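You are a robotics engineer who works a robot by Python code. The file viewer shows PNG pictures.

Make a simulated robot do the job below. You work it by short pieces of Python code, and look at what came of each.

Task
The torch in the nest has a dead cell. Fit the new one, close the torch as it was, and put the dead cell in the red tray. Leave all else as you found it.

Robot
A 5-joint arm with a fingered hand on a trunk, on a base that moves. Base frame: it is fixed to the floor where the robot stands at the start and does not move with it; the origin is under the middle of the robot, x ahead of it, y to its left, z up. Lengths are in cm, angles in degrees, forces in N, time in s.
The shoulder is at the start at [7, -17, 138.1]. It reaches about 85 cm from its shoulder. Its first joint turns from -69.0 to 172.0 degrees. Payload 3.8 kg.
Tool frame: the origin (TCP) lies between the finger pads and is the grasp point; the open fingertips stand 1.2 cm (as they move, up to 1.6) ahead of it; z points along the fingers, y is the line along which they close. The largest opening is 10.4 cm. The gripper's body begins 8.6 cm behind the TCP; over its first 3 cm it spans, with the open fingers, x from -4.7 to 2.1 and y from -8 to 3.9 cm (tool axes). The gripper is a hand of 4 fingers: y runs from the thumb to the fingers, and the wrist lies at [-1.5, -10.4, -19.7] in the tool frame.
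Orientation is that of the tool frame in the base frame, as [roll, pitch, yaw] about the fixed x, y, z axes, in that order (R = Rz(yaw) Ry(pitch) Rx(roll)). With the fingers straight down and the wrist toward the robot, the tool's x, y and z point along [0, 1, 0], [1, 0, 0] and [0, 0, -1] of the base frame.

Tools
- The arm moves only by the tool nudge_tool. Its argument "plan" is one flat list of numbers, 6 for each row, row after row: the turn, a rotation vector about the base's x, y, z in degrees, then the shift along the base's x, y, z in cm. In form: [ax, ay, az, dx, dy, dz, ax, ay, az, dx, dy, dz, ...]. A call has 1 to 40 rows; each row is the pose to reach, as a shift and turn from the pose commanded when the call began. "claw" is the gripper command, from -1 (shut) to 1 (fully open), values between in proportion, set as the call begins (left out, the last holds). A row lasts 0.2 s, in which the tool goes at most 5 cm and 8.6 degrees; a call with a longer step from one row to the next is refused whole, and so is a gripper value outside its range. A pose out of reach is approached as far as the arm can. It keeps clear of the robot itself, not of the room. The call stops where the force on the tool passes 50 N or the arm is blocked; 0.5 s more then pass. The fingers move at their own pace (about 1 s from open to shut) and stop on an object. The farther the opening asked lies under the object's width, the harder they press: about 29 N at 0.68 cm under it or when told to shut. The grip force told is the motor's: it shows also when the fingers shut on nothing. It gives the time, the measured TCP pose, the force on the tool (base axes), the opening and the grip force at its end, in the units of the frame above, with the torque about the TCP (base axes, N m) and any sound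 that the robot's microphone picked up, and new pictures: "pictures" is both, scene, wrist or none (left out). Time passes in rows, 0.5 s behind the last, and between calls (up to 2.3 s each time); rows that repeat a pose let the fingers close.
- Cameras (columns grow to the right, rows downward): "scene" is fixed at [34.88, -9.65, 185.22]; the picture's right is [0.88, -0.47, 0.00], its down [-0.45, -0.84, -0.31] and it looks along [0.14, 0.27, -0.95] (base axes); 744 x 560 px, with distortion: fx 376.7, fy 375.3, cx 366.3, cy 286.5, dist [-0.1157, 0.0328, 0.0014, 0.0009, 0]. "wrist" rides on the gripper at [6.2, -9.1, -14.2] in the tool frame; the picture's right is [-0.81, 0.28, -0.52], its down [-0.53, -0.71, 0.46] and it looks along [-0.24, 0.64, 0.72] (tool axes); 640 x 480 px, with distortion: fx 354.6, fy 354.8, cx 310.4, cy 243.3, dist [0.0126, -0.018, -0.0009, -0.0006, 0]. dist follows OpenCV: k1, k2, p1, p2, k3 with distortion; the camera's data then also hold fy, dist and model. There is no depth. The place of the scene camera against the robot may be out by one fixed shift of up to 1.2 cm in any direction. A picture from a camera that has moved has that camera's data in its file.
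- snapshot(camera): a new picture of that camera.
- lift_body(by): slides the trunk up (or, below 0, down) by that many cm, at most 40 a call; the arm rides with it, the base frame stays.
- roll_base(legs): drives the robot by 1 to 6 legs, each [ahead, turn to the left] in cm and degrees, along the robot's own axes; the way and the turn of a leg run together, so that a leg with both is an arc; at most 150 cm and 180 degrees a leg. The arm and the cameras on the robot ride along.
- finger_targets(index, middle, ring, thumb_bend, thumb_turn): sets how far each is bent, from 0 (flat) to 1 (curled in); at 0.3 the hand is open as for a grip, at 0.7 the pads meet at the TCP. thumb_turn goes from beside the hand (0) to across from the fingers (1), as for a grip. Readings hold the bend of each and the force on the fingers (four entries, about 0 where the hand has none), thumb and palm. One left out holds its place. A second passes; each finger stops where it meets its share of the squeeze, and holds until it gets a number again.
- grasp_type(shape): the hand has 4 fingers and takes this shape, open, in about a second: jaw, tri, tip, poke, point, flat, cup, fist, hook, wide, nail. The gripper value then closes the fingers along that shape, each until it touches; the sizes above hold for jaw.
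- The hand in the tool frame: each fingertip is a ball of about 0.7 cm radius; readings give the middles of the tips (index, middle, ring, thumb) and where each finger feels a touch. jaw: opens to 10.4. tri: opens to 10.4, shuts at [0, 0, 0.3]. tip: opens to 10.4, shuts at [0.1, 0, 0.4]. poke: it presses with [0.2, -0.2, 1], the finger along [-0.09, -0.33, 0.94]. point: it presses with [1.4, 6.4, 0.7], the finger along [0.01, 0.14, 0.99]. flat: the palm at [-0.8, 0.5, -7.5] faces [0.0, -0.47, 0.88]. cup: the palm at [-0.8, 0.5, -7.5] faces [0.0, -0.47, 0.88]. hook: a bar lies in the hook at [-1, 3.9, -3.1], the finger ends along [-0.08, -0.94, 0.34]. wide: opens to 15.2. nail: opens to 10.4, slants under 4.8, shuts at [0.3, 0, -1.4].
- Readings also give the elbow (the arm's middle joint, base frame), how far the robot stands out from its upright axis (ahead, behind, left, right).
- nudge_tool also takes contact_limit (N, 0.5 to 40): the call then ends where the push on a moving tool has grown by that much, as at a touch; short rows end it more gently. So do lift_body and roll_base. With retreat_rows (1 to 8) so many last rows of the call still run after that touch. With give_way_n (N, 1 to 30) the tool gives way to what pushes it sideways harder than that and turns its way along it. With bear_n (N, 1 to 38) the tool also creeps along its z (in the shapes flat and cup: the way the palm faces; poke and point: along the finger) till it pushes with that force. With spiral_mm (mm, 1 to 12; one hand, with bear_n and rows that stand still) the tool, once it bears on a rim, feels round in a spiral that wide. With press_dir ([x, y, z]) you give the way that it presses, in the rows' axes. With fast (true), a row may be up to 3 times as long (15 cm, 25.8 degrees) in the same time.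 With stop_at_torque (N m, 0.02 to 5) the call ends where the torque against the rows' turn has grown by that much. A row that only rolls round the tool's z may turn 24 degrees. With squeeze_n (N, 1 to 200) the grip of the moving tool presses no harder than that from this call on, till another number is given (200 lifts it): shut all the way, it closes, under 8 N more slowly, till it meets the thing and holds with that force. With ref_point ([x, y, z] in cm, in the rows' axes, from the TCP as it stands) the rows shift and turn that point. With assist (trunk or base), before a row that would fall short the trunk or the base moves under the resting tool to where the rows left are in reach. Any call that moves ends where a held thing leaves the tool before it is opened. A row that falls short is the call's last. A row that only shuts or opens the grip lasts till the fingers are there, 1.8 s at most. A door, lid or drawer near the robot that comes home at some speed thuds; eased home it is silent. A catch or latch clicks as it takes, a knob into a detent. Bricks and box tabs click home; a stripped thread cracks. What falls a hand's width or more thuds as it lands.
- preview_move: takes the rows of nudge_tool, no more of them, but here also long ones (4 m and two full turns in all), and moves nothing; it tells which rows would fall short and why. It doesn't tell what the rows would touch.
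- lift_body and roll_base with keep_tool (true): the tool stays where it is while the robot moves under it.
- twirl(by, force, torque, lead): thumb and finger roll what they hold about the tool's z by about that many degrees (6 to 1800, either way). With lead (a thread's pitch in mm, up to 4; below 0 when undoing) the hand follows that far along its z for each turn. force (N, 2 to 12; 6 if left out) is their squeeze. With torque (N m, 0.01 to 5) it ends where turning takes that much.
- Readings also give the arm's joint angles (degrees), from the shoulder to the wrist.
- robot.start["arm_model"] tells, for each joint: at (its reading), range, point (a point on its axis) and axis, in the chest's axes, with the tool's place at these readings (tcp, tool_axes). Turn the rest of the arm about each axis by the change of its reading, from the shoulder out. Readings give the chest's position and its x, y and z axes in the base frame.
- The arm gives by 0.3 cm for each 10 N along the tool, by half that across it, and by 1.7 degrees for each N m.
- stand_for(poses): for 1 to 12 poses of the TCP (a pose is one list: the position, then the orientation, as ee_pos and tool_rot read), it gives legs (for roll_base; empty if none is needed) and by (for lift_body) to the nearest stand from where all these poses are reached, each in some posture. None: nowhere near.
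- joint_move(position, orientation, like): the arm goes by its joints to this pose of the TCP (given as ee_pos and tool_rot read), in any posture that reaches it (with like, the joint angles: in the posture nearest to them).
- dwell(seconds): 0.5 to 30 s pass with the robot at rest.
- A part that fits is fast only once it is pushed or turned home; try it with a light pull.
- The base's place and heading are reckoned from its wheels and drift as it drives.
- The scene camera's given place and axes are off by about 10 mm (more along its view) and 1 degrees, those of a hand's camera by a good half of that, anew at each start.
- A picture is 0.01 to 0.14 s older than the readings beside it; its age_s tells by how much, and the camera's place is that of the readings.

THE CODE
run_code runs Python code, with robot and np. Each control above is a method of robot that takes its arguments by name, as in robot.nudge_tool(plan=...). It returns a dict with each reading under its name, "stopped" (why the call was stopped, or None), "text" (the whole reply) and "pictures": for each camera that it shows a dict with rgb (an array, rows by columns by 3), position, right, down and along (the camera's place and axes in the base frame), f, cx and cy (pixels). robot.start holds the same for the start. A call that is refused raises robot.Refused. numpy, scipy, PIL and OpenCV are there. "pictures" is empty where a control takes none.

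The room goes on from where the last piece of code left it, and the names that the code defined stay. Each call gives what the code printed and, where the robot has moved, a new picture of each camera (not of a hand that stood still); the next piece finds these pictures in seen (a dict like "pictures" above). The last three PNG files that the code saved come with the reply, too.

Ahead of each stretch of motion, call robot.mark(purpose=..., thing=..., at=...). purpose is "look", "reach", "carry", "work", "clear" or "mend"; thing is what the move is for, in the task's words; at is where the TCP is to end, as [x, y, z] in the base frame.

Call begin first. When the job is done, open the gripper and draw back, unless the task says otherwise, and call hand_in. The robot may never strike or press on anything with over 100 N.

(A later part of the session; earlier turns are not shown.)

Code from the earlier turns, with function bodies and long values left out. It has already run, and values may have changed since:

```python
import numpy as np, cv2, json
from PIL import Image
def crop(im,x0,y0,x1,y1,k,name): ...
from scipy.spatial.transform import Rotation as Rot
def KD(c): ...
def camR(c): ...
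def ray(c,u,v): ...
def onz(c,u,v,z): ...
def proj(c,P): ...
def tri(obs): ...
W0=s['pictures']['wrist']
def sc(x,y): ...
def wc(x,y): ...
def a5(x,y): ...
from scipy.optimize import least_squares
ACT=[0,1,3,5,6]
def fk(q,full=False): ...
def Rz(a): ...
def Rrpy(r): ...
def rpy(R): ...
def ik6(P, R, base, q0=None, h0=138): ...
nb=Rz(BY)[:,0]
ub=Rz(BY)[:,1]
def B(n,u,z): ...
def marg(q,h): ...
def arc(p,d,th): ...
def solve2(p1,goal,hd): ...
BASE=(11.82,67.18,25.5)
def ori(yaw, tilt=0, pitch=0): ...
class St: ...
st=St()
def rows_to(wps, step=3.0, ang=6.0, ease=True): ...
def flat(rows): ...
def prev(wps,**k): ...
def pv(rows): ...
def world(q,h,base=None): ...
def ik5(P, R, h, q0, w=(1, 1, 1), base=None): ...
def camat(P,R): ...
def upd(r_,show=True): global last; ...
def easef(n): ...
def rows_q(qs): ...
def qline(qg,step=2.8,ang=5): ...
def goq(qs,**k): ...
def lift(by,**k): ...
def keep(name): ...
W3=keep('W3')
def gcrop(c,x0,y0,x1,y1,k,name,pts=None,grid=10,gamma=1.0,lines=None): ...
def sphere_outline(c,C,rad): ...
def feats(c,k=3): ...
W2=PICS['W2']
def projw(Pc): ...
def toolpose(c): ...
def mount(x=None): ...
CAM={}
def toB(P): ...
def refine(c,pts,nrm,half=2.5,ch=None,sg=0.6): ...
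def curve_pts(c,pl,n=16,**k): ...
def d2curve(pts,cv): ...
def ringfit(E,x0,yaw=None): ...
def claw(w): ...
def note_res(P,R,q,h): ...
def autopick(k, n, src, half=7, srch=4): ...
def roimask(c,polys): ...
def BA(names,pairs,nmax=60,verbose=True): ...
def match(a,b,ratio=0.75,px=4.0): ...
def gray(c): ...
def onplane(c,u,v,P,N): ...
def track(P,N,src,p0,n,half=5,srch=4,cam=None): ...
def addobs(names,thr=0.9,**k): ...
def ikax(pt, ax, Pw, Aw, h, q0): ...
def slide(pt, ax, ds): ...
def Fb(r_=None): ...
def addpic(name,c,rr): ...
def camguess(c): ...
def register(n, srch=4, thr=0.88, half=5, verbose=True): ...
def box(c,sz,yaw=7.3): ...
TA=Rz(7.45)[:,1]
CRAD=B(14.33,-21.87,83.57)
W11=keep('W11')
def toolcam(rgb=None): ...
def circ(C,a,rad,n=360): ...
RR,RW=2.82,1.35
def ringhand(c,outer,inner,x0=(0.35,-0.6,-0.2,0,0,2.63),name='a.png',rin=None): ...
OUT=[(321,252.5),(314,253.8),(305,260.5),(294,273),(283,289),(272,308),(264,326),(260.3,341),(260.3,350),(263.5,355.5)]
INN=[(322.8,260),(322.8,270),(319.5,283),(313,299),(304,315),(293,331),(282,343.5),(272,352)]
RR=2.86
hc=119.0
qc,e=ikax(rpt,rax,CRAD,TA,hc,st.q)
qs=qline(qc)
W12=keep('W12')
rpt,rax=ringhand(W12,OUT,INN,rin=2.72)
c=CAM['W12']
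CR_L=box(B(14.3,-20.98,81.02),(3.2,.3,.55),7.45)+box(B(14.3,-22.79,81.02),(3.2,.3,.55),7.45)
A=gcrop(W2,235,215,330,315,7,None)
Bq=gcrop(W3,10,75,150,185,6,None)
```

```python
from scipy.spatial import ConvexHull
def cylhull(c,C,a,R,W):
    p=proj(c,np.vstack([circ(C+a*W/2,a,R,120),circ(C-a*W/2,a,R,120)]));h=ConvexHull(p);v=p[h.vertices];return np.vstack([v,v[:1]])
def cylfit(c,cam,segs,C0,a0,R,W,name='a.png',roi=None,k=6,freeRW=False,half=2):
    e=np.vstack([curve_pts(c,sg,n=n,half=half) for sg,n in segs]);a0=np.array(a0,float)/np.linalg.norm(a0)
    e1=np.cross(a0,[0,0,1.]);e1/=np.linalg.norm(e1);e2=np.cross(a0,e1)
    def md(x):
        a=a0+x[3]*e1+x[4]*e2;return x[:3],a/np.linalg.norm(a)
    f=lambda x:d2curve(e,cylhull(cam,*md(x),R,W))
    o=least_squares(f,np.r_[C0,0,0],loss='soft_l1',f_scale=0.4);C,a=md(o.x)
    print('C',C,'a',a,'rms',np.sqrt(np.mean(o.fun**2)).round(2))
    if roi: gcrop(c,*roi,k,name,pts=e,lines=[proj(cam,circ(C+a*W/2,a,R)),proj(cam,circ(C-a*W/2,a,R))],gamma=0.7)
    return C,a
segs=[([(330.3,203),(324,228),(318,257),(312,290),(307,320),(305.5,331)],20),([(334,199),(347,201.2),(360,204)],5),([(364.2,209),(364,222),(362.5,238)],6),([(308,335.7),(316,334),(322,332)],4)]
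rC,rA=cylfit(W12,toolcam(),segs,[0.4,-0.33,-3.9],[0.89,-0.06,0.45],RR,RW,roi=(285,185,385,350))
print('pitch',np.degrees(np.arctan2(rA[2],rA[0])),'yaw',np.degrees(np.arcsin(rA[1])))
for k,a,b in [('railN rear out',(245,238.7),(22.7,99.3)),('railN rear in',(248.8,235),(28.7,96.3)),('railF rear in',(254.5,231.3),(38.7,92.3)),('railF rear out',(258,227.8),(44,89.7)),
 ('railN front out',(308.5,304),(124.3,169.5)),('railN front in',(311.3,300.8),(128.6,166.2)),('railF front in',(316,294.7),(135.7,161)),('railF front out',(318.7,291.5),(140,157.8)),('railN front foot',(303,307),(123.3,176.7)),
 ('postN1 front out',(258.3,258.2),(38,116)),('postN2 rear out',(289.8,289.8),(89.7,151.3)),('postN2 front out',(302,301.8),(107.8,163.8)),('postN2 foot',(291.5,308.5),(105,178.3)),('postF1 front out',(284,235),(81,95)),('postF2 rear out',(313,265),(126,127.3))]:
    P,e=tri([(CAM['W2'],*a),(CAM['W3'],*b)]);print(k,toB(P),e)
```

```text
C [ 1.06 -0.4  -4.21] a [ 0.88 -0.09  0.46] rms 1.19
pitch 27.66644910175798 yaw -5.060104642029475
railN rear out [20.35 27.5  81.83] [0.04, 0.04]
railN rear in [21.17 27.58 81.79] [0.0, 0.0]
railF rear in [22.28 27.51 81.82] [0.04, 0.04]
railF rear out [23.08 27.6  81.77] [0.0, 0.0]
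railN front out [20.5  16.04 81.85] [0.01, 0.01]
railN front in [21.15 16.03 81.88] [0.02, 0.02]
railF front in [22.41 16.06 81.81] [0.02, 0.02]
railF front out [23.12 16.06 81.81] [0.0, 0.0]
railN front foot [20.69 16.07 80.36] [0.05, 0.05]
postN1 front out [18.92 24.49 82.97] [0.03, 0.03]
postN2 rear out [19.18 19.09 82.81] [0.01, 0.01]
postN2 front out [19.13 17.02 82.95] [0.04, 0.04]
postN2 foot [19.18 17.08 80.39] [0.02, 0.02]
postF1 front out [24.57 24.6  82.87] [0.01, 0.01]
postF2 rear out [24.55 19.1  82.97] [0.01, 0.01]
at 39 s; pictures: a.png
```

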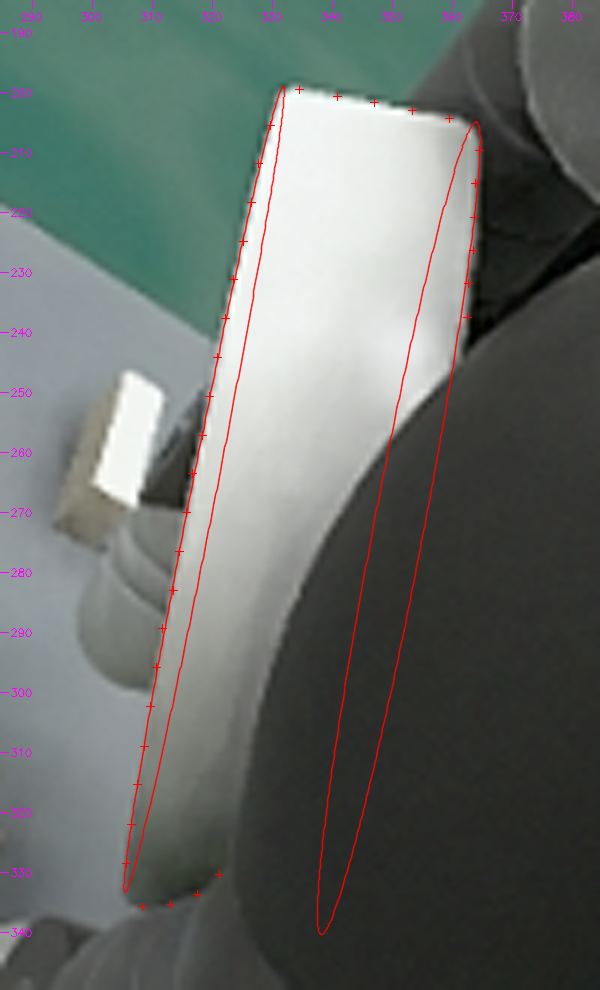

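```python
zb=[toB(onz(CAM['W4'],*p,80.1)) for p in[(5,346),(150,413),(290,476)]];print('bench edge',np.array(zb))
for k,a,b in[('stand cornerNL',(366,451.5),None),('stand FL',(372,408),None),('stand FR',(433,438),None)]: print(k,toB(onz(CAM['W4'],*a,80.4)))
def ik6m(P,R,base=None):
    best=None
    for q0 in([-50,75,0,85,0,-8,90],[-20,60,0,60,0,20,70],[-60,100,0,110,0,-60,110],[-30,120,0,80,0,60,80],[10,40,0,60,0,-40,100],[-50,90,0,50,0,70,60]):
        q,h,e=ik6(P,R,base or BASE,q0,125)
        sc=e*20-min(marg(q,h),12)*0.1+abs(h-128)*0.01
        if best is None or sc<best[0]: best=(sc,q,h,e)
    return best[1:]
print('pick flat')
for al in(-45,-35,-25):
    for yw in(50,70,97,120):
        q,h,e=ik6m(B(4.5,-19,81),ori(yw,0,al));print(al,yw,q[ACT].round(),round(h),round(e,1))
print('at torch')
for be in(35,45,55,65):
    for tl in(-20,-10,0,10,20):
        R=Rot.from_rotvec(TA*-tl,degrees=True).as_matrix()@ori(97.45,0,be)
        q,h,e=ik6m(B(3.3,-8,84.5),R);print(be,tl,q[ACT].round(),round(h),round(e,1))
```

```text
bench edge [[ -5.18   4.05  80.1 ]
 [ -5.17  -5.99  80.1 ]
 [ -5.13 -17.83  80.1 ]]
stand cornerNL [ -1.04 -24.3   80.4 ]
stand FL [  2.76 -24.2   80.4 ]
stand FR [  3.07 -32.19  80.4 ]
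pick flat
-45 50 [ -5.  53.  76. -89.  46.] 124 0.0
-45 70 [-20.  58.  85. -73.  47.] 126 0.0
-45 97 [-58.  89.  95. -52.  78.] 123 1.6
-45 120 [  9.  37.   2.  31. -12.] 145 0.3
-35 50 [ -4.  48.  65. -72.  52.] 132 0.0
-35 70 [-16.  51.  73. -57.  49.] 133 0.0
-35 97 [-40.  68.  83. -35.  57.] 130 0.7
-35 120 [-24.  51.  56.   2.  20.] 138 0.0
-25 50 [ -1.  43.  51. -53.  57.] 139 0.0
-25 70 [ -8.  44.  51. -35.  47.] 141 0.0
-25 97 [-48.  75.  81. -23.  73.] 129 0.0
-25 120 [-42.  68.  69.   3.  48.] 132 0.0
at torch
35 -20 [-60.  91.  63.  46. 132.] 125 0.0
35 -10 [-54.  83.  64.  42. 121.] 127 0.0
35 0 [-47.  74.  63.  42. 110.] 129 0.0
35 10 [-39.  66.  58.  46.  99.] 130 0.0
35 20 [-32.  58.  50.  53.  89.] 132 0.0
45 -20 [-55.  88.  58.  57. 136.] 122 0.0
45 -10 [-50.  81.  58.  55. 126.] 124 0.0
45 0 [-43.  73.  56.  55. 116.] 125 0.0
45 10 [-37.  67.  52.  59. 107.] 127 0.0
45 20 [-30.  61.  45.  65.  97.] 127 0.0
55 -20 [-50.  84.  53.  67. 142.] 119 0.0
55 -10 [-45.  78.  53.  66. 132.] 121 0.0
55 0 [-39.  72.  50.  67. 123.] 122 0.0
55 10 [-33.  67.  46.  71. 114.] 122 0.0
55 20 [-27.  62.  40.  77. 106.] 123 0.0
65 -20 [-45.  81.  49.  75. 148.] 116 0.0
65 -10 [-40.  76.  47.  75. 139.] 117 0.0
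65 0 [-34.  71.  44.  78. 130.] 118 0.0
65 10 [-29.  67.  40.  82. 122.] 118 0.0
65 20 [-23.  64.  35.  87. 115.] 118 0.0
at 39 s; pictures: none, as the robot has not moved
```

```python
Pr=B(6.0,-21.8,81.45)
for yw,al in((110,-35),(105,-35),(110,-40),(115,-40),(120,-40)):
    q,h,e=ik6(Pr,ori(yw,0,al),BASE,[-40,68,0,75,0,-15,45],130);print(yw,al,q[ACT].round(),round(h,1),round(e,2))
qr,hr,e=ik6(Pr,ori(110,0,-35),BASE,[-40,68,0,75,0,-15,45],130)
def handpts(tips=None):
    p=[[6.2,-9.1,-14.2],[-1.5,-10.4,-19.7]]+[[x,y,z] for x in(-4.7,2.4) for y in(-8,3.9) for z in(-8.6,-11.6)]+list(tips or last['fingertips'])
    return np.array(p,float)
def pathinfo(qs,h,every=1):
    for q in qs[::every]:
        p,R=world(q,h);w=toB(p+handpts()@R.T);el=Rz(BASE[2])@(fk(q,True)[2][3]+[0,0,h])+[BASE[0],BASE[1],0]
        print('tcp',toB(p).round(1),'cam',w[0].round(1),'body zmin',w[2:10,2].min().round(1),'tips zmin',w[10:,2].min().round(1),'elbow',toB(el).round(0))
pathinfo(qline(qr),hr+2.5)
```

```text
110 -35 [-26.  56.  60.  -9.  31.] 135.4 0.0
105 -35 [-19.  51.  55. -11.  27.] 137.6 0.0
110 -40 [ 6. 40. 13. 16.  0.] 143.9 0.0
115 -40 [-6. 44. 31. 10.  6.] 142.1 0.0
120 -40 [-16.  48.  44.   8.  11.] 139.3 0.0
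tcp [ 14.  -23.1 100.7] cam [  2.2 -16.6 112.6] body zmin 107.5 tips zmin 99.9 elbow [-20. -10. 133.]
tcp [ 13.  -24.   98.7] cam [  0.9 -16.7 109.8] body zmin 105.1 tips zmin 97.9 elbow [-21. -10. 132.]
tcp [ 11.6 -24.8  96.1] cam [ -0.6 -16.5 106.3] body zmin 102.1 tips zmin 95.3 elbow [-22. -10. 130.]
tcp [ 10.2 -25.   93.2] cam [ -2.1 -15.8 102.6] body zmin 98.9 tips zmin 92.4 elbow [-24. -10. 127.]
tcp [  8.7 -24.7  90.2] cam [ -3.5 -14.8  98.9] body zmin 95.7 tips zmin 89.6 elbow [-25.  -9. 125.]
tcp [  7.5 -23.8  87.5] cam [ -4.6 -13.4  95.8] body zmin 93.0 tips zmin 87.0 elbow [-26.  -8. 122.]
tcp [  6.6 -22.7  85.3] cam [ -5.4 -12.   93.4] body zmin 90.9 tips zmin 85.0 elbow [-26.  -7. 121.]
tcp [  6.  -21.8  84. ] cam [ -5.8 -11.   92. ] body zmin 89.6 tips zmin 83.7 elbow [-27.  -7. 119.]
at 39 s; pictures: none, as the robot has not moved
```

```python
Pr=B(6.0,-21.8,81.45)
qr,hr,e=ik6(Pr,ori(108,0,-31),BASE,[-40,68,0,75,0,-15,45],130);print(qr,hr,e)
robot.mark(purpose="mend",thing="slipped ring, laid flat on the bench",at=[float(v) for v in Pr.round(1)])
lift(hr+2.2-st.h)
qs=qline(qr,step=2.2,ang=4);print(pv(rows_q(qs)))
goq(qs);print(last['fingertips'],last['finger forces'])
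W13=keep('W13')
lift(Pr[2]-st.P[2],contact_limit=3)
W14=keep('W14')
```

```text
[-38.    67.1    0.    70.21   0.   -12.06  50.14] 130.9428008635456 1.5730564971090697e-10
t 41.4 pos [75.58, 16.53, 97.08] rot [169.7, -0.7, 97.5] F [0.5, -0.1, -0.7] T [-0.03, -0.01, -0.01] w 2.87 gf 4.8 h 133.06 q [-43.2  86.6  52.6  24.6  99.4] stop None
    touch: [[0.47, 2.47, -4.31], -, -, [0.59, -3.03, -5.4]]
every row is in reach
t 43.8 pos [66.82, 16.12, 83.48] rot [-179.8, 30.9, 108.3] F [0.4, -0.2, -0.6] T [-0.01, 0.01, -0.02] w 2.87 gf 4.4 h 133.07 q [-38.4  67.4  70.5 -12.   50.4] stop None
    touch: [[0.48, 2.5, -4.28], -, -, [0.61, -2.94, -5.35]] | joints allow a turn about the tool's z of: [0.0, 0.0]
[[0.1, 1.38, 0.29], [-0.89, -0.29, -5.64], [-2.48, -0.47, -6.38], [-0.02, -2.79, 0.27]] [8.3, 0.1, 0.0, 0.1, 6.8, 0.0]
t 45.7 pos [66.68, 16.16, 81.42] rot [-179.8, 30.9, 108.3] F [0.1, 1.1, -0.4] T [-0.01, -0.03, -0.03] w 2.87 gf 4.8 h 131.1 q [-38.5  67.4  70.5 -11.9  50.5] stop None
    touch: [[0.49, 2.43, -4.26], -, -, [0.63, -3.05, -5.38]]
at 46 s; pictures: scene, wrist
```

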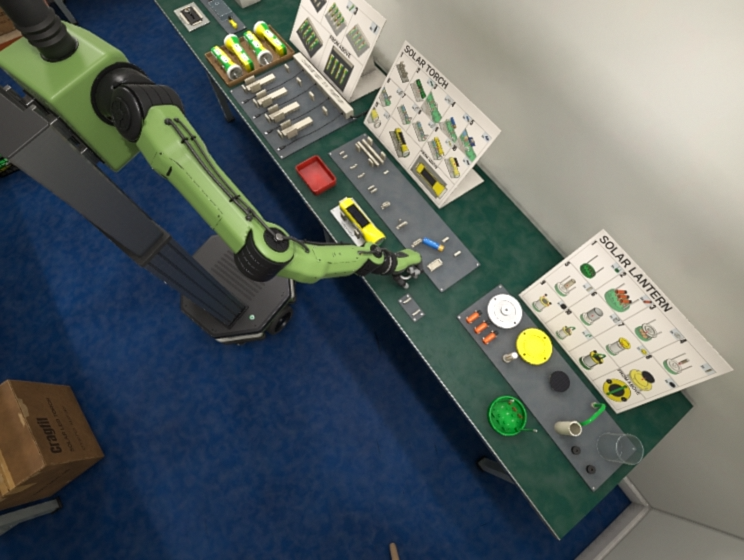

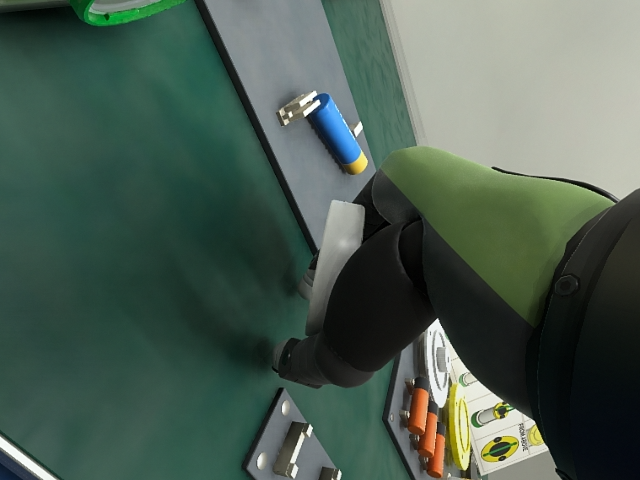

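```python
upd(robot.nudge_tool(plan=[0]*6,claw=claw(7.4)));print(last['fingertips'],last['finger forces'])
W15=keep('W15')
```

```text
t 47.6 pos [66.64, 16.16, 81.44] rot [-179.8, 30.9, 108.3] F [-1.5, 0.2, 1.6] T [-0.02, -0.03, 0.04] w 7.37 gf 0.0 h 131.1 q [-38.5  67.4  70.5 -11.9  50.5] stop None
    mean force: [-0.47, -0.13, -0.01] | touch: [[0.31, 4.87, 0.91], -, -, -] | joints allow a turn about the tool's z of: [0.0, 0.0]
[[0.04, 4.3, 0.39], [-0.91, -0.43, -4.76], [-2.53, -0.62, -5.52], [0.0, -4.47, 0.29]] [2.1, 0.0, 0.1, 0.0, 0.1, 0.0]
at 48 s; pictures: scene, wrist
```

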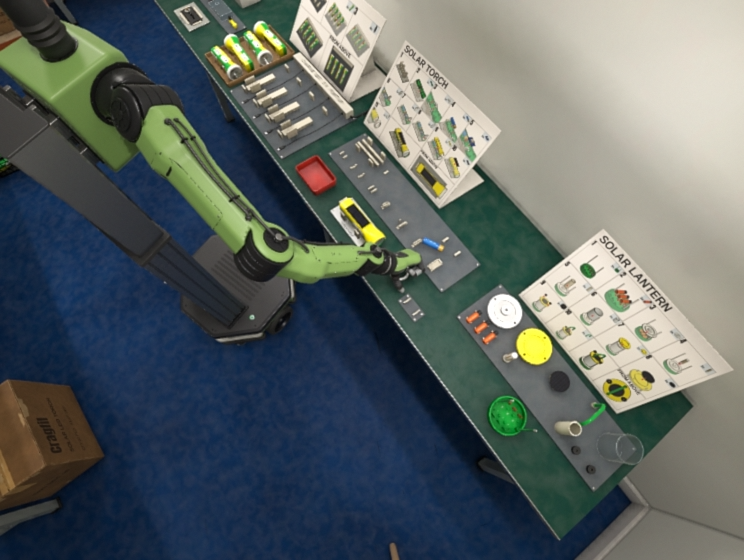

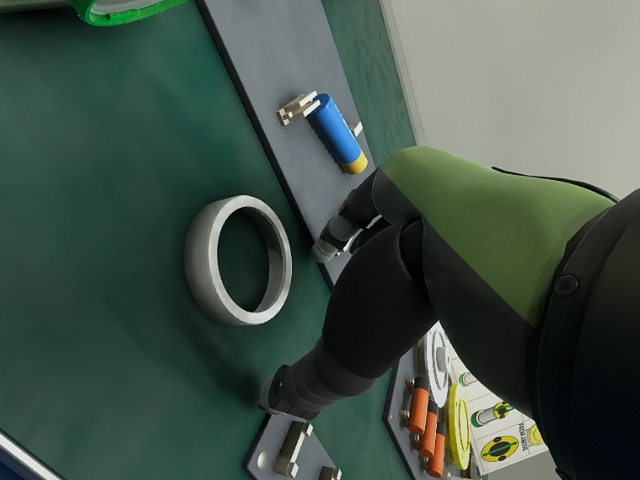

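```python
c=camguess(W15);CAM['W15']=c
print('index touch',toB(c['P']+c['R']@[0.31,4.87,0.91]),'tip',toB(c['P']+c['R']@[0.04,4.3,0.39]))
Cf,af=cylfit(W15,c,[([(243,195),(225,198),(205,207),(192,224),(184.5,250),(186,280),(198,305),(215,320)],20),([(255,197),(272,210),(286,232),(292,262),(288,292),(274,316)],16)],B(5.5,-18.5,80.8),[0.001,0.01,1],RR,RW,roi=(170,180,310,340),half=3)
print(toB(Cf))
# panel plane from its grid, by photo-consistency
def rectify(c,org,ex,ey,w,h,res=0.03):
    xs=np.arange(0,w,res);ys=np.arange(0,h,res);xx,yy=np.meshgrid(xs,ys)
    P=org+xx[...,None]*ex+yy[...,None]*ey;p=projw((P.reshape(-1,3)-c['position'])@camR(c)).reshape(xx.shape+(2,)).astype('f4')
    return cv2.remap(c['rgb'],p[...,0],p[...,1],cv2.INTER_CUBIC)
def hp(im):
    g=im[...,2].astype('f4');return cv2.GaussianBlur(g,(0,0),1)-cv2.GaussianBlur(g,(0,0),5)
for z in np.arange(86.0,86.9,0.1):
    I=[hp(rectify(CAM[n],B(4.4,5.5,z),-ub,-nb,7.3,2.5)) for n in('W3','W4','W5')]
    print(round(z,1),[round(float(np.corrcoef(I[i].ravel(),I[j].ravel())[0,1]),2) for i,j in((0,1),(1,2),(0,2))])
ims=[rectify(CAM[n],B(1.05,11,87.5),-TA,np.array([0,0,-1.]),21,5.5,0.02) for n in('W4','W5','W1')]
for im in ims:
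    for z in(83,84,85,86): cv2.line(im,(0,int((87.5-z)/.02)),(30,int((87.5-z)/.02)),(255,0,255),1);cv2.putText(im,str(z),(32,int((87.5-z)/.02)+4),0,.4,(255,0,255))
    for u in range(-8,11,2): cv2.putText(im,'|%d'%u,(int((11-u)/.02)-2,12),0,.4,(255,0,255))
Image.fromarray(np.vstack(ims)).save('b.png')
```

```text
index touch [ 10.69 -21.01  80.48] tip [ 10.13 -21.08  81.07]
C [64.8  20.13 80.53] a [ 0.01 -0.01  1.  ] rms 0.3
[  4.5  -17.55  80.53]
86.0 [-0.11, 0.85, -0.07]
86.1 [0.13, 0.89, 0.14]
86.2 [0.37, 0.9, 0.37]
86.3 [0.55, 0.91, 0.53]
86.4 [0.62, 0.91, 0.58]
86.5 [0.55, 0.91, 0.5]
86.6 [0.36, 0.9, 0.32]
86.7 [0.12, 0.88, 0.12]
86.8 [-0.07, 0.82, -0.05]
86.9 [-0.16, 0.82, -0.14]
at 48 s; pictures: a.png, b.png
```

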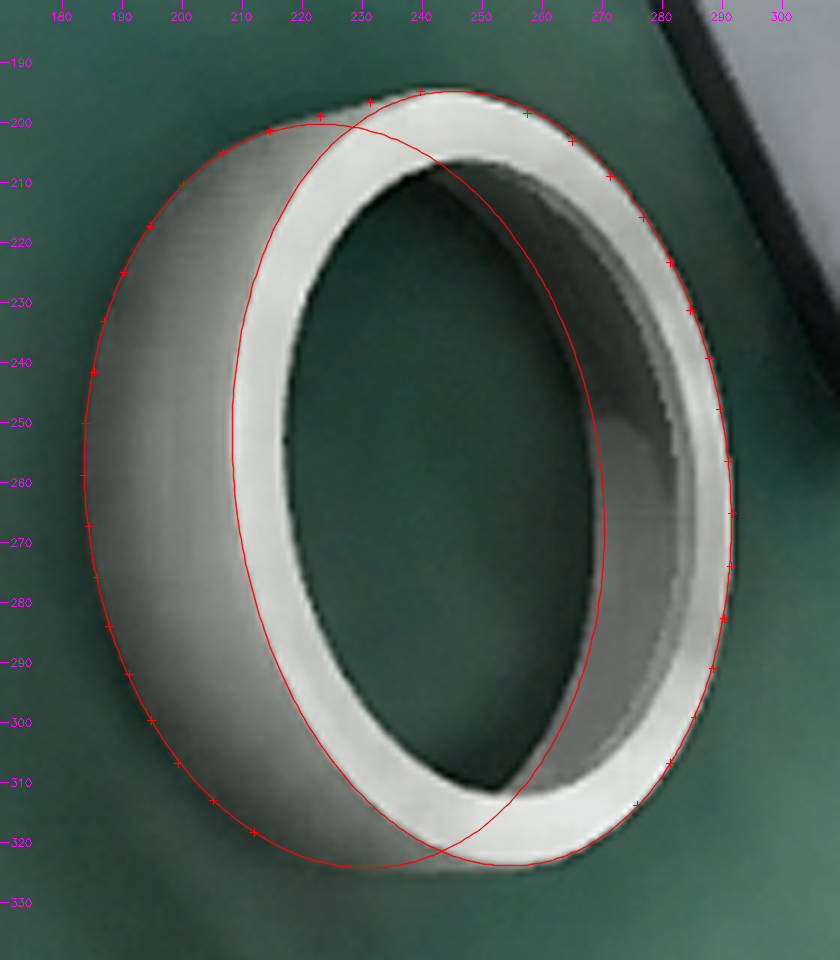

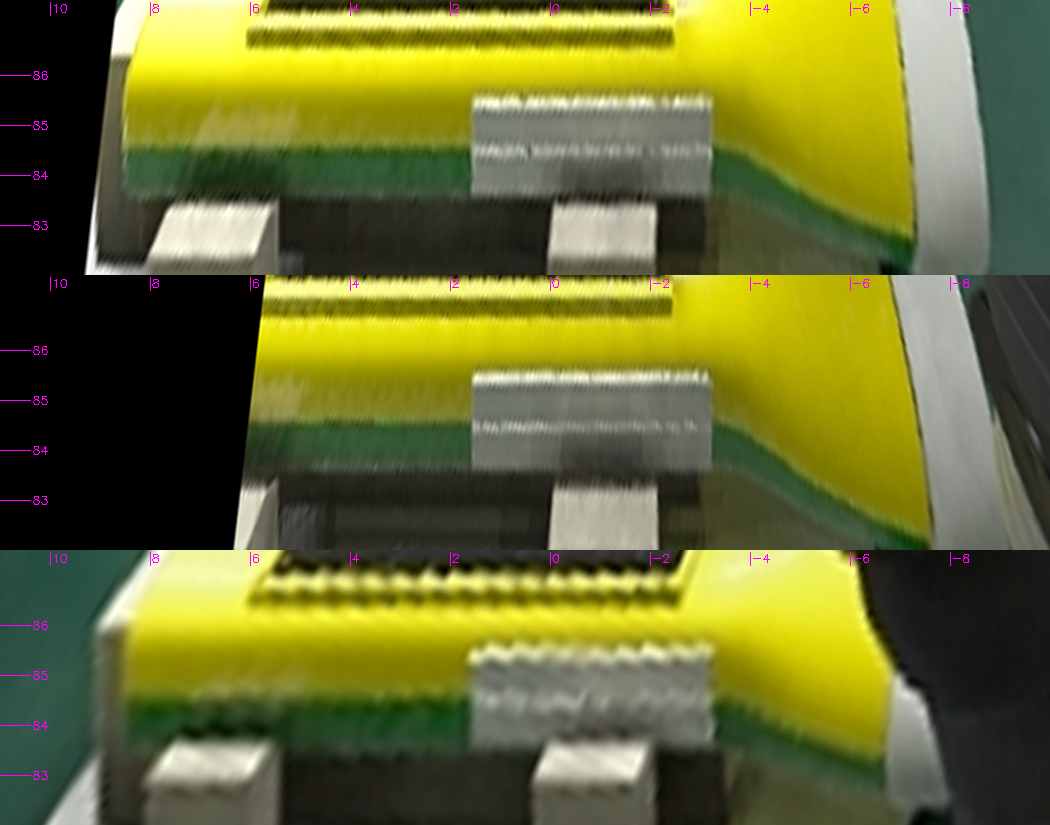

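```python
RR=2.82
Ps=B(3.35,2.75,85.35)
qsh,hsh,e=ik6(Ps,ori(97.0),BASE,[-52,77,0,100,0,-25,92],133);print(qsh,hsh,e)
hh=hsh+5.5
pathinfo(qline(qsh),hh)
```

```text
[-52.94  82.27   0.   109.91   0.   -31.01  97.11] 131.68935064785077 1.805862073801557e-14
tcp [  6.3 -20.4  87.9] cam [ -5.1 -10.   97.2] body zmin 94.2 tips zmin 87.6 elbow [-26. -10. 126.]
tcp [  6.7 -18.5  88.2] cam [-4.6 -8.4 97.9] body zmin 94.6 tips zmin 87.9 elbow [-25. -10. 126.]
tcp [  7.  -16.   88.6] cam [-4.2 -6.3 98.7] body zmin 95.2 tips zmin 88.1 elbow [-25. -10. 127.]
tcp [  7.2 -13.1  88.9] cam [-3.9 -3.8 99.7] body zmin 95.8 tips zmin 88.4 elbow [-25. -11. 128.]
tcp [ 7.  -9.9 89.3] cam [ -3.8  -1.1 100.7] body zmin 96.4 tips zmin 88.8 elbow [-24. -11. 129.]
tcp [ 6.5 -6.6 89.6] cam [ -4.    1.5 101.8] body zmin 97.1 tips zmin 89.1 elbow [-23. -11. 130.]
tcp [ 5.7 -3.5 90. ] cam [ -4.4   4.  102.8] body zmin 97.8 tips zmin 89.5 elbow [-23. -11. 131.]
tcp [ 4.9 -0.8 90.3] cam [ -4.9   6.2 103.7] body zmin 98.5 tips zmin 89.9 elbow [-22. -11. 131.]
tcp [ 4.   1.3 90.6] cam [ -5.4   7.9 104.5] body zmin 99.1 tips zmin 90.3 elbow [-22. -11. 132.]
tcp [ 3.4  2.8 90.9] cam [ -5.8   9.  105.1] body zmin 99.5 tips zmin 90.5 elbow [-21. -11. 132.]
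at 48 s; pictures: none, as the robot has not moved
```

```python
robot.mark(purpose="reach",thing="upper shell of the torch",at=[float(v) for v in Ps.round(1)])
lift(hh+0.3-st.h)
qs=qline(qsh);print(pv(rows_q(qs)))
goq(qs,claw=1)
upd(robot.grasp_type(shape='tri'));print(last['fingertips'],last['bend'])
W16=keep('W16');register('W16')
gcrop(W16,100,200,400,480,4,'a.png',grid=20)
```

```text
t 48.9 pos [66.7, 16.15, 87.86] rot [-179.7, 30.7, 108.4] F [0.3, -0.6, 0.1] T [-0.02, -0.01, -0.03] w 7.17 gf 0.1 h 137.37 q [-38.7  67.6  70.6 -11.9  50.8] stop None
every row is in reach
t 51.4 pos [61.08, 40.1, 90.94] rot [-179.8, 0.2, 96.5] F [-0.8, -0.4, 0.0] T [-0.04, 0.01, 0.03] w 10.17 gf 0.0 h 137.37 q [-53.2  82.7 110.3 -31.9  97.7] stop None
    joints allow a turn about the tool's z of: [0.0, 0.0]
t 52.3 pos [61.08, 40.09, 90.92] rot [-179.8, 0.2, 96.6] F [0.6, -0.1, -0.9] T [0.03, 0.01, 0.02] w 10.14 gf 0.1 h 137.37 q [-53.2  82.6 110.3 -31.8  97.6] stop None
[[0.81, 5.72, 0.3], [-0.92, 5.6, 0.45], [-2.53, -0.62, -5.52], [0.03, -5.93, 0.17]] [0.31, 0.33, 0.95, 0.3, 0.97]
W16 94 med 0.09 d [-0.   -0.03  0.05 -0.05 -0.07 -0.05] TCP [ 3.26  2.66 90.97] [-179.85    0.26   96.58]
at 52 s; pictures: scene, wrist, a.png
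```

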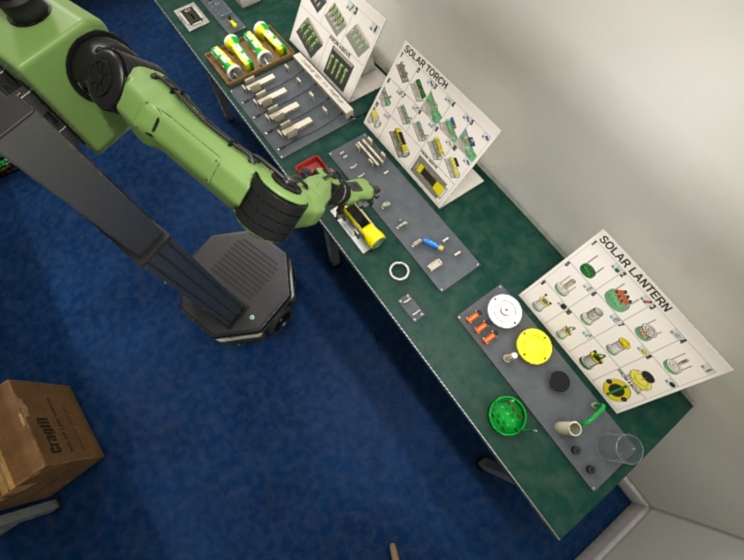

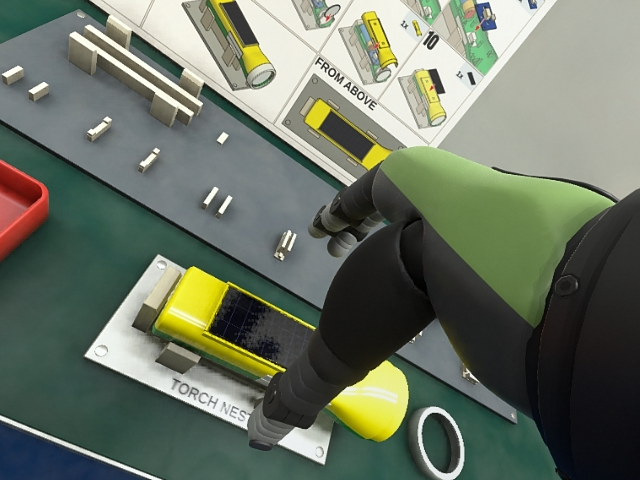

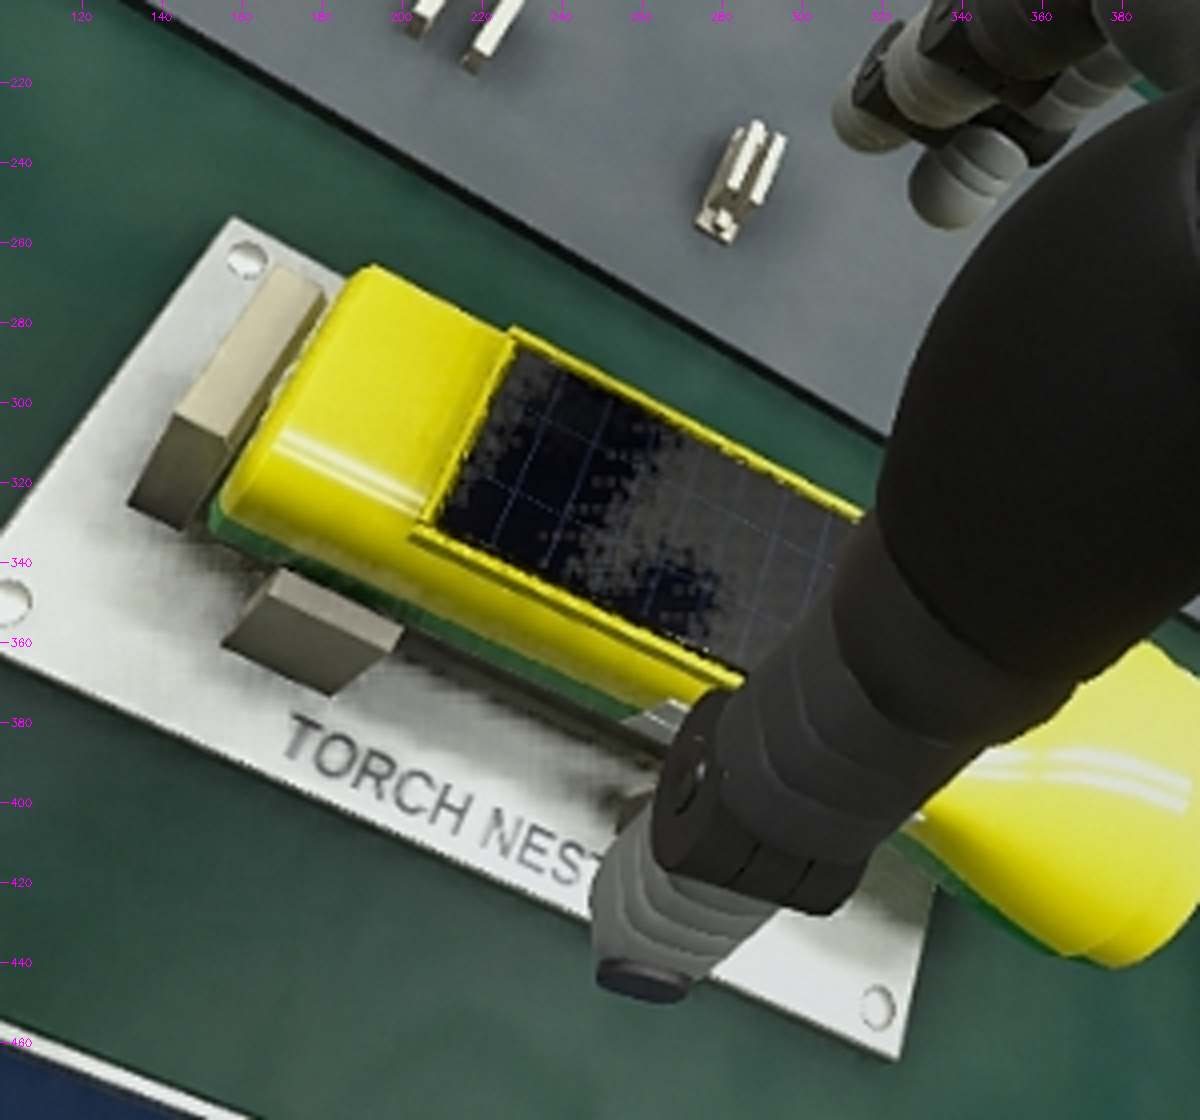

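```python
def topview(c,z,u1=11,u0=-10,n1=7.5,n0=-1,res=0.02,marks=True,gamma=1.0):
    im=rectify(c,B(n1,u1,z),-ub,-nb,u1-u0,n1-n0,res)
    im=np.ascontiguousarray((255*(im/255.)**gamma).astype(np.uint8))
    if marks:
        for n in range(int(np.ceil(n0)),int(n1)+1):
            y=int(round((n1-n)/res));cv2.line(im,(0,y),(14,y),(255,0,255),1);cv2.putText(im,str(n),(16,y+4),0,.4,(255,0,255))
        for u in range(int(np.ceil(u0)),int(u1)+1):
            x=int(round((u1-u)/res));cv2.line(im,(x,0),(x,10),(255,0,255),1);cv2.putText(im,str(u),(x-4,22),0,.4,(255,0,255))
    return im
Image.fromarray(np.vstack([topview(CAM[n],86.4,n1=6,n0=0,gamma=.7) for n in('W3','W4','W11','W16')])).save('a.png')
```

```text
at 52 s; pictures: a.png
```

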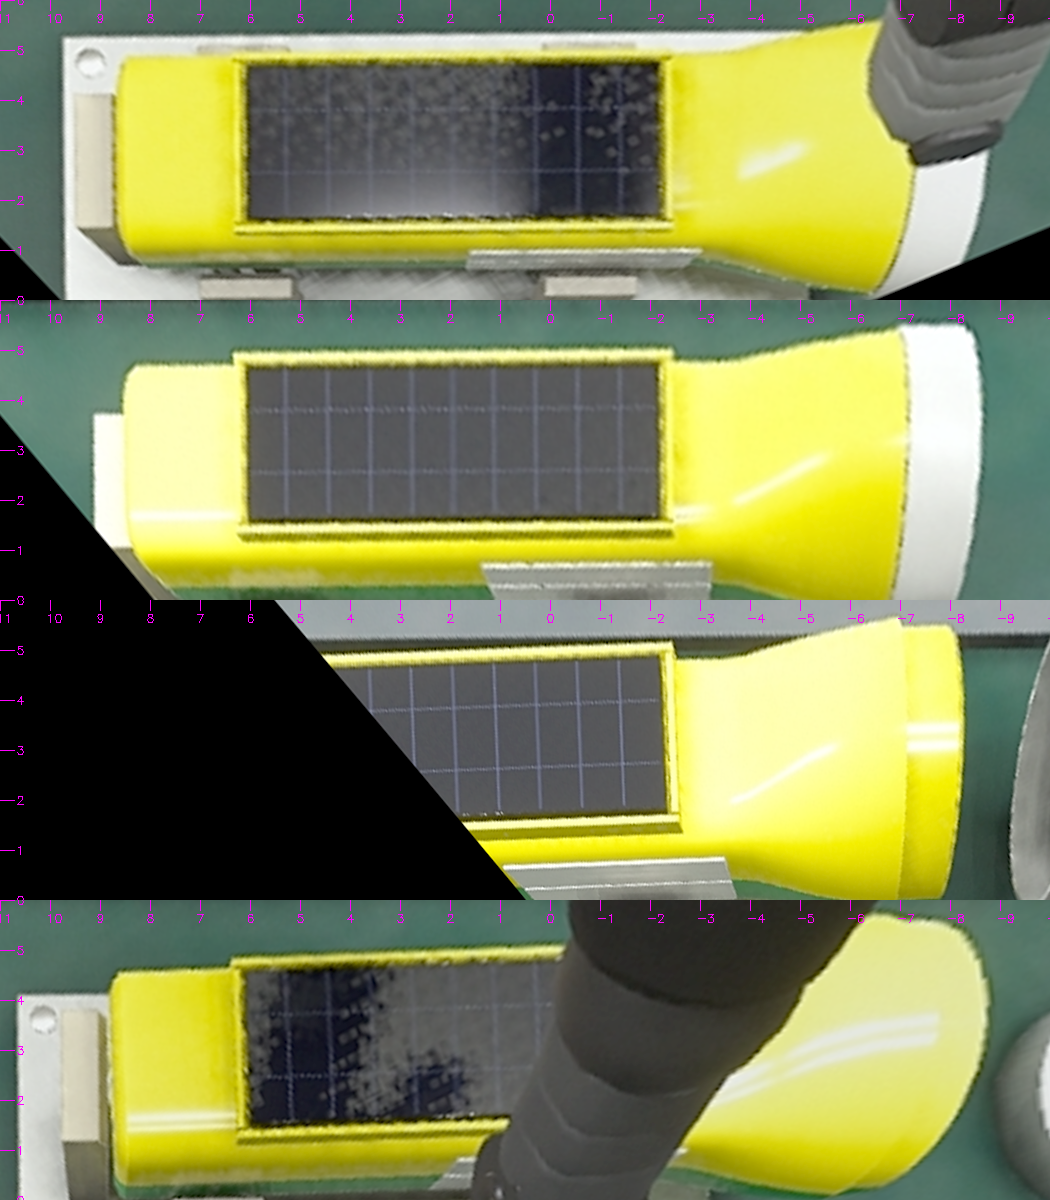

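```python
lift(85.38-CAM['W16']['P'][2])
upd(robot.nudge_tool(plan=[0]*6,claw=-1,squeeze_n=8));print(last['fingertips'],last['finger forces'])
W17=keep('W17');register('W17')
gcrop(W17,120,170,400,440,4,'a.png',grid=20,gamma=.8)
```

```text
t 53.6 pos [60.98, 40.13, 85.5] rot [-180.0, 0.1, 96.7] F [-0.1, 0.1, -0.9] T [-0.02, 0.02, -0.03] w 10.3 gf 0.1 h 131.69 q [-53.   82.3 110.2 -31.6  97.3] stop None
t 57.8 pos [61.07, 39.96, 85.4] rot [-180.0, 0.1, 96.8] F [-2.2, 0.1, 1.3] T [0.0, 0.03, 0.04] w 5.21 gf 8.9 h 131.69 q [-53.   82.4 110.  -31.3  97.3] stop None
    mean force: [-0.26, 0.04, 0.07] | touch: [-, [-0.92, 1.96, 0.44], -, [0.06, -2.12, 0.28]] | joints allow a turn about the tool's z of: [0.0, 0.0]
[[0.78, 4.83, 0.58], [-0.96, 2.48, 0.42], [-2.45, -0.49, -6.54], [0.05, -2.62, 0.37]] [0.0, 4.7, 0.0, 0.0, 6.4, 0.0]
W17 85 med 0.13 d [-0.03  0.09  0.06  0.    0.01 -0.  ] TCP [ 3.3   2.63 85.41] [-179.97    0.16   96.79]
at 58 s; pictures: scene, wrist, a.png
```

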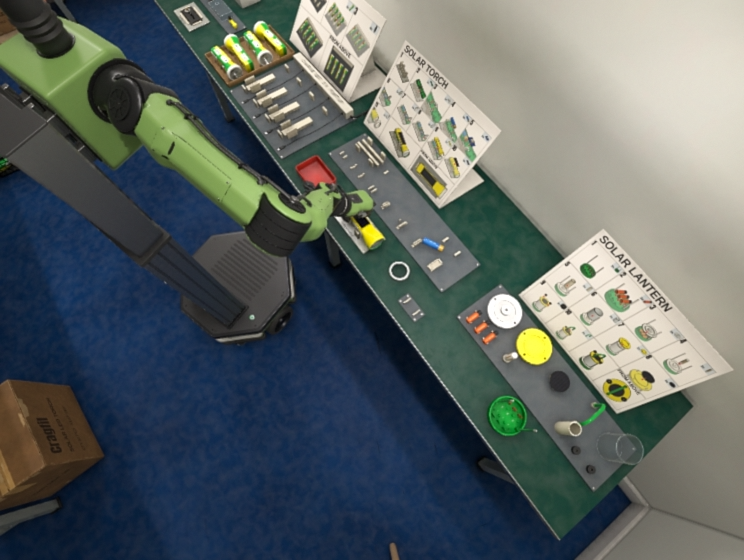

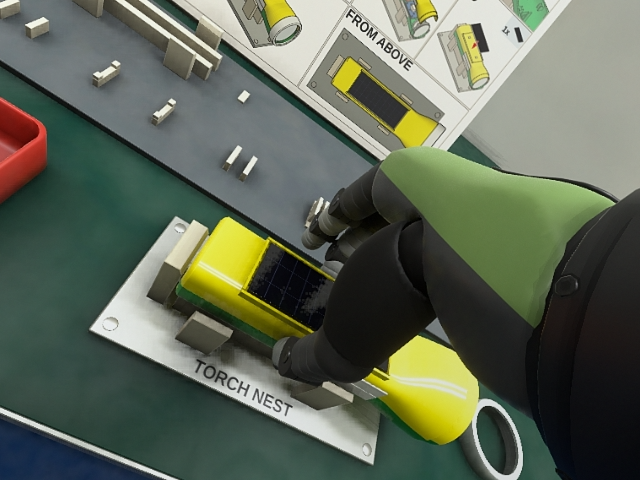

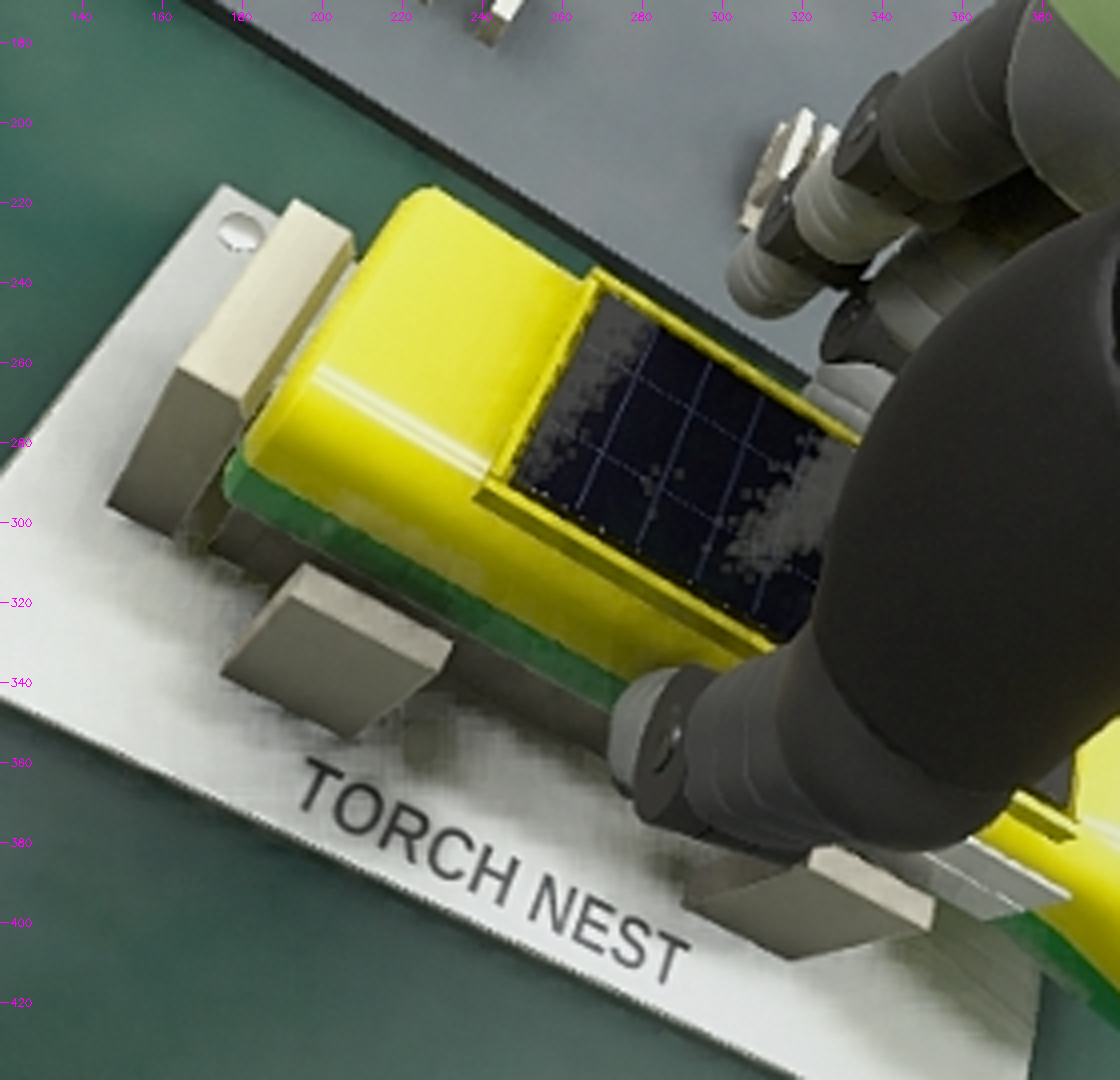

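```python
print(last['bend'])
upd(robot.finger_targets(index=0.7));print(last['fingertips'],last['finger forces'],last['bend'])
W18=keep('W18');register('W18')
gcrop(W18,120,170,400,440,4,'a.png',grid=20,gamma=.8)
Image.fromarray(np.vstack([topview(CAM[n],86.4,n1=6,n0=0,gamma=.7) for n in('W16','W17','W18')])).save('b.png')
```

```text
[0.37, 0.56, 1.0, 0.54, 1.0]
t 58.8 pos [61.08, 39.95, 85.39] rot [-179.9, 0.1, 96.8] F [-0.9, 0.1, 0.7] T [0.01, 0.0, 0.05] w 4.69 gf 5.6 h 131.69 q [-53.1  82.4 110.  -31.3  97.3] stop None
    mean force: [-1.52, 0.1, 0.8] | touch: [-, [-0.89, 2.02, 0.39], -, [0.02, -2.01, 0.32]]
[[0.89, 3.45, 0.69], [-0.96, 2.48, 0.42], [-2.52, -0.37, -6.63], [0.05, -2.62, 0.37]] [0.0, 4.5, 0.0, 0.0, 5.8, 0.0] [0.46, 0.56, 1.0, 0.54, 1.0]
W18 86 med 0.11 d [-0.03  0.09  0.06  0.   -0.04 -0.  ] TCP [ 3.3   2.62 85.4 ] [-179.96    0.18   96.8 ]
at 59 s; pictures: scene, wrist, a.png, b.png
```

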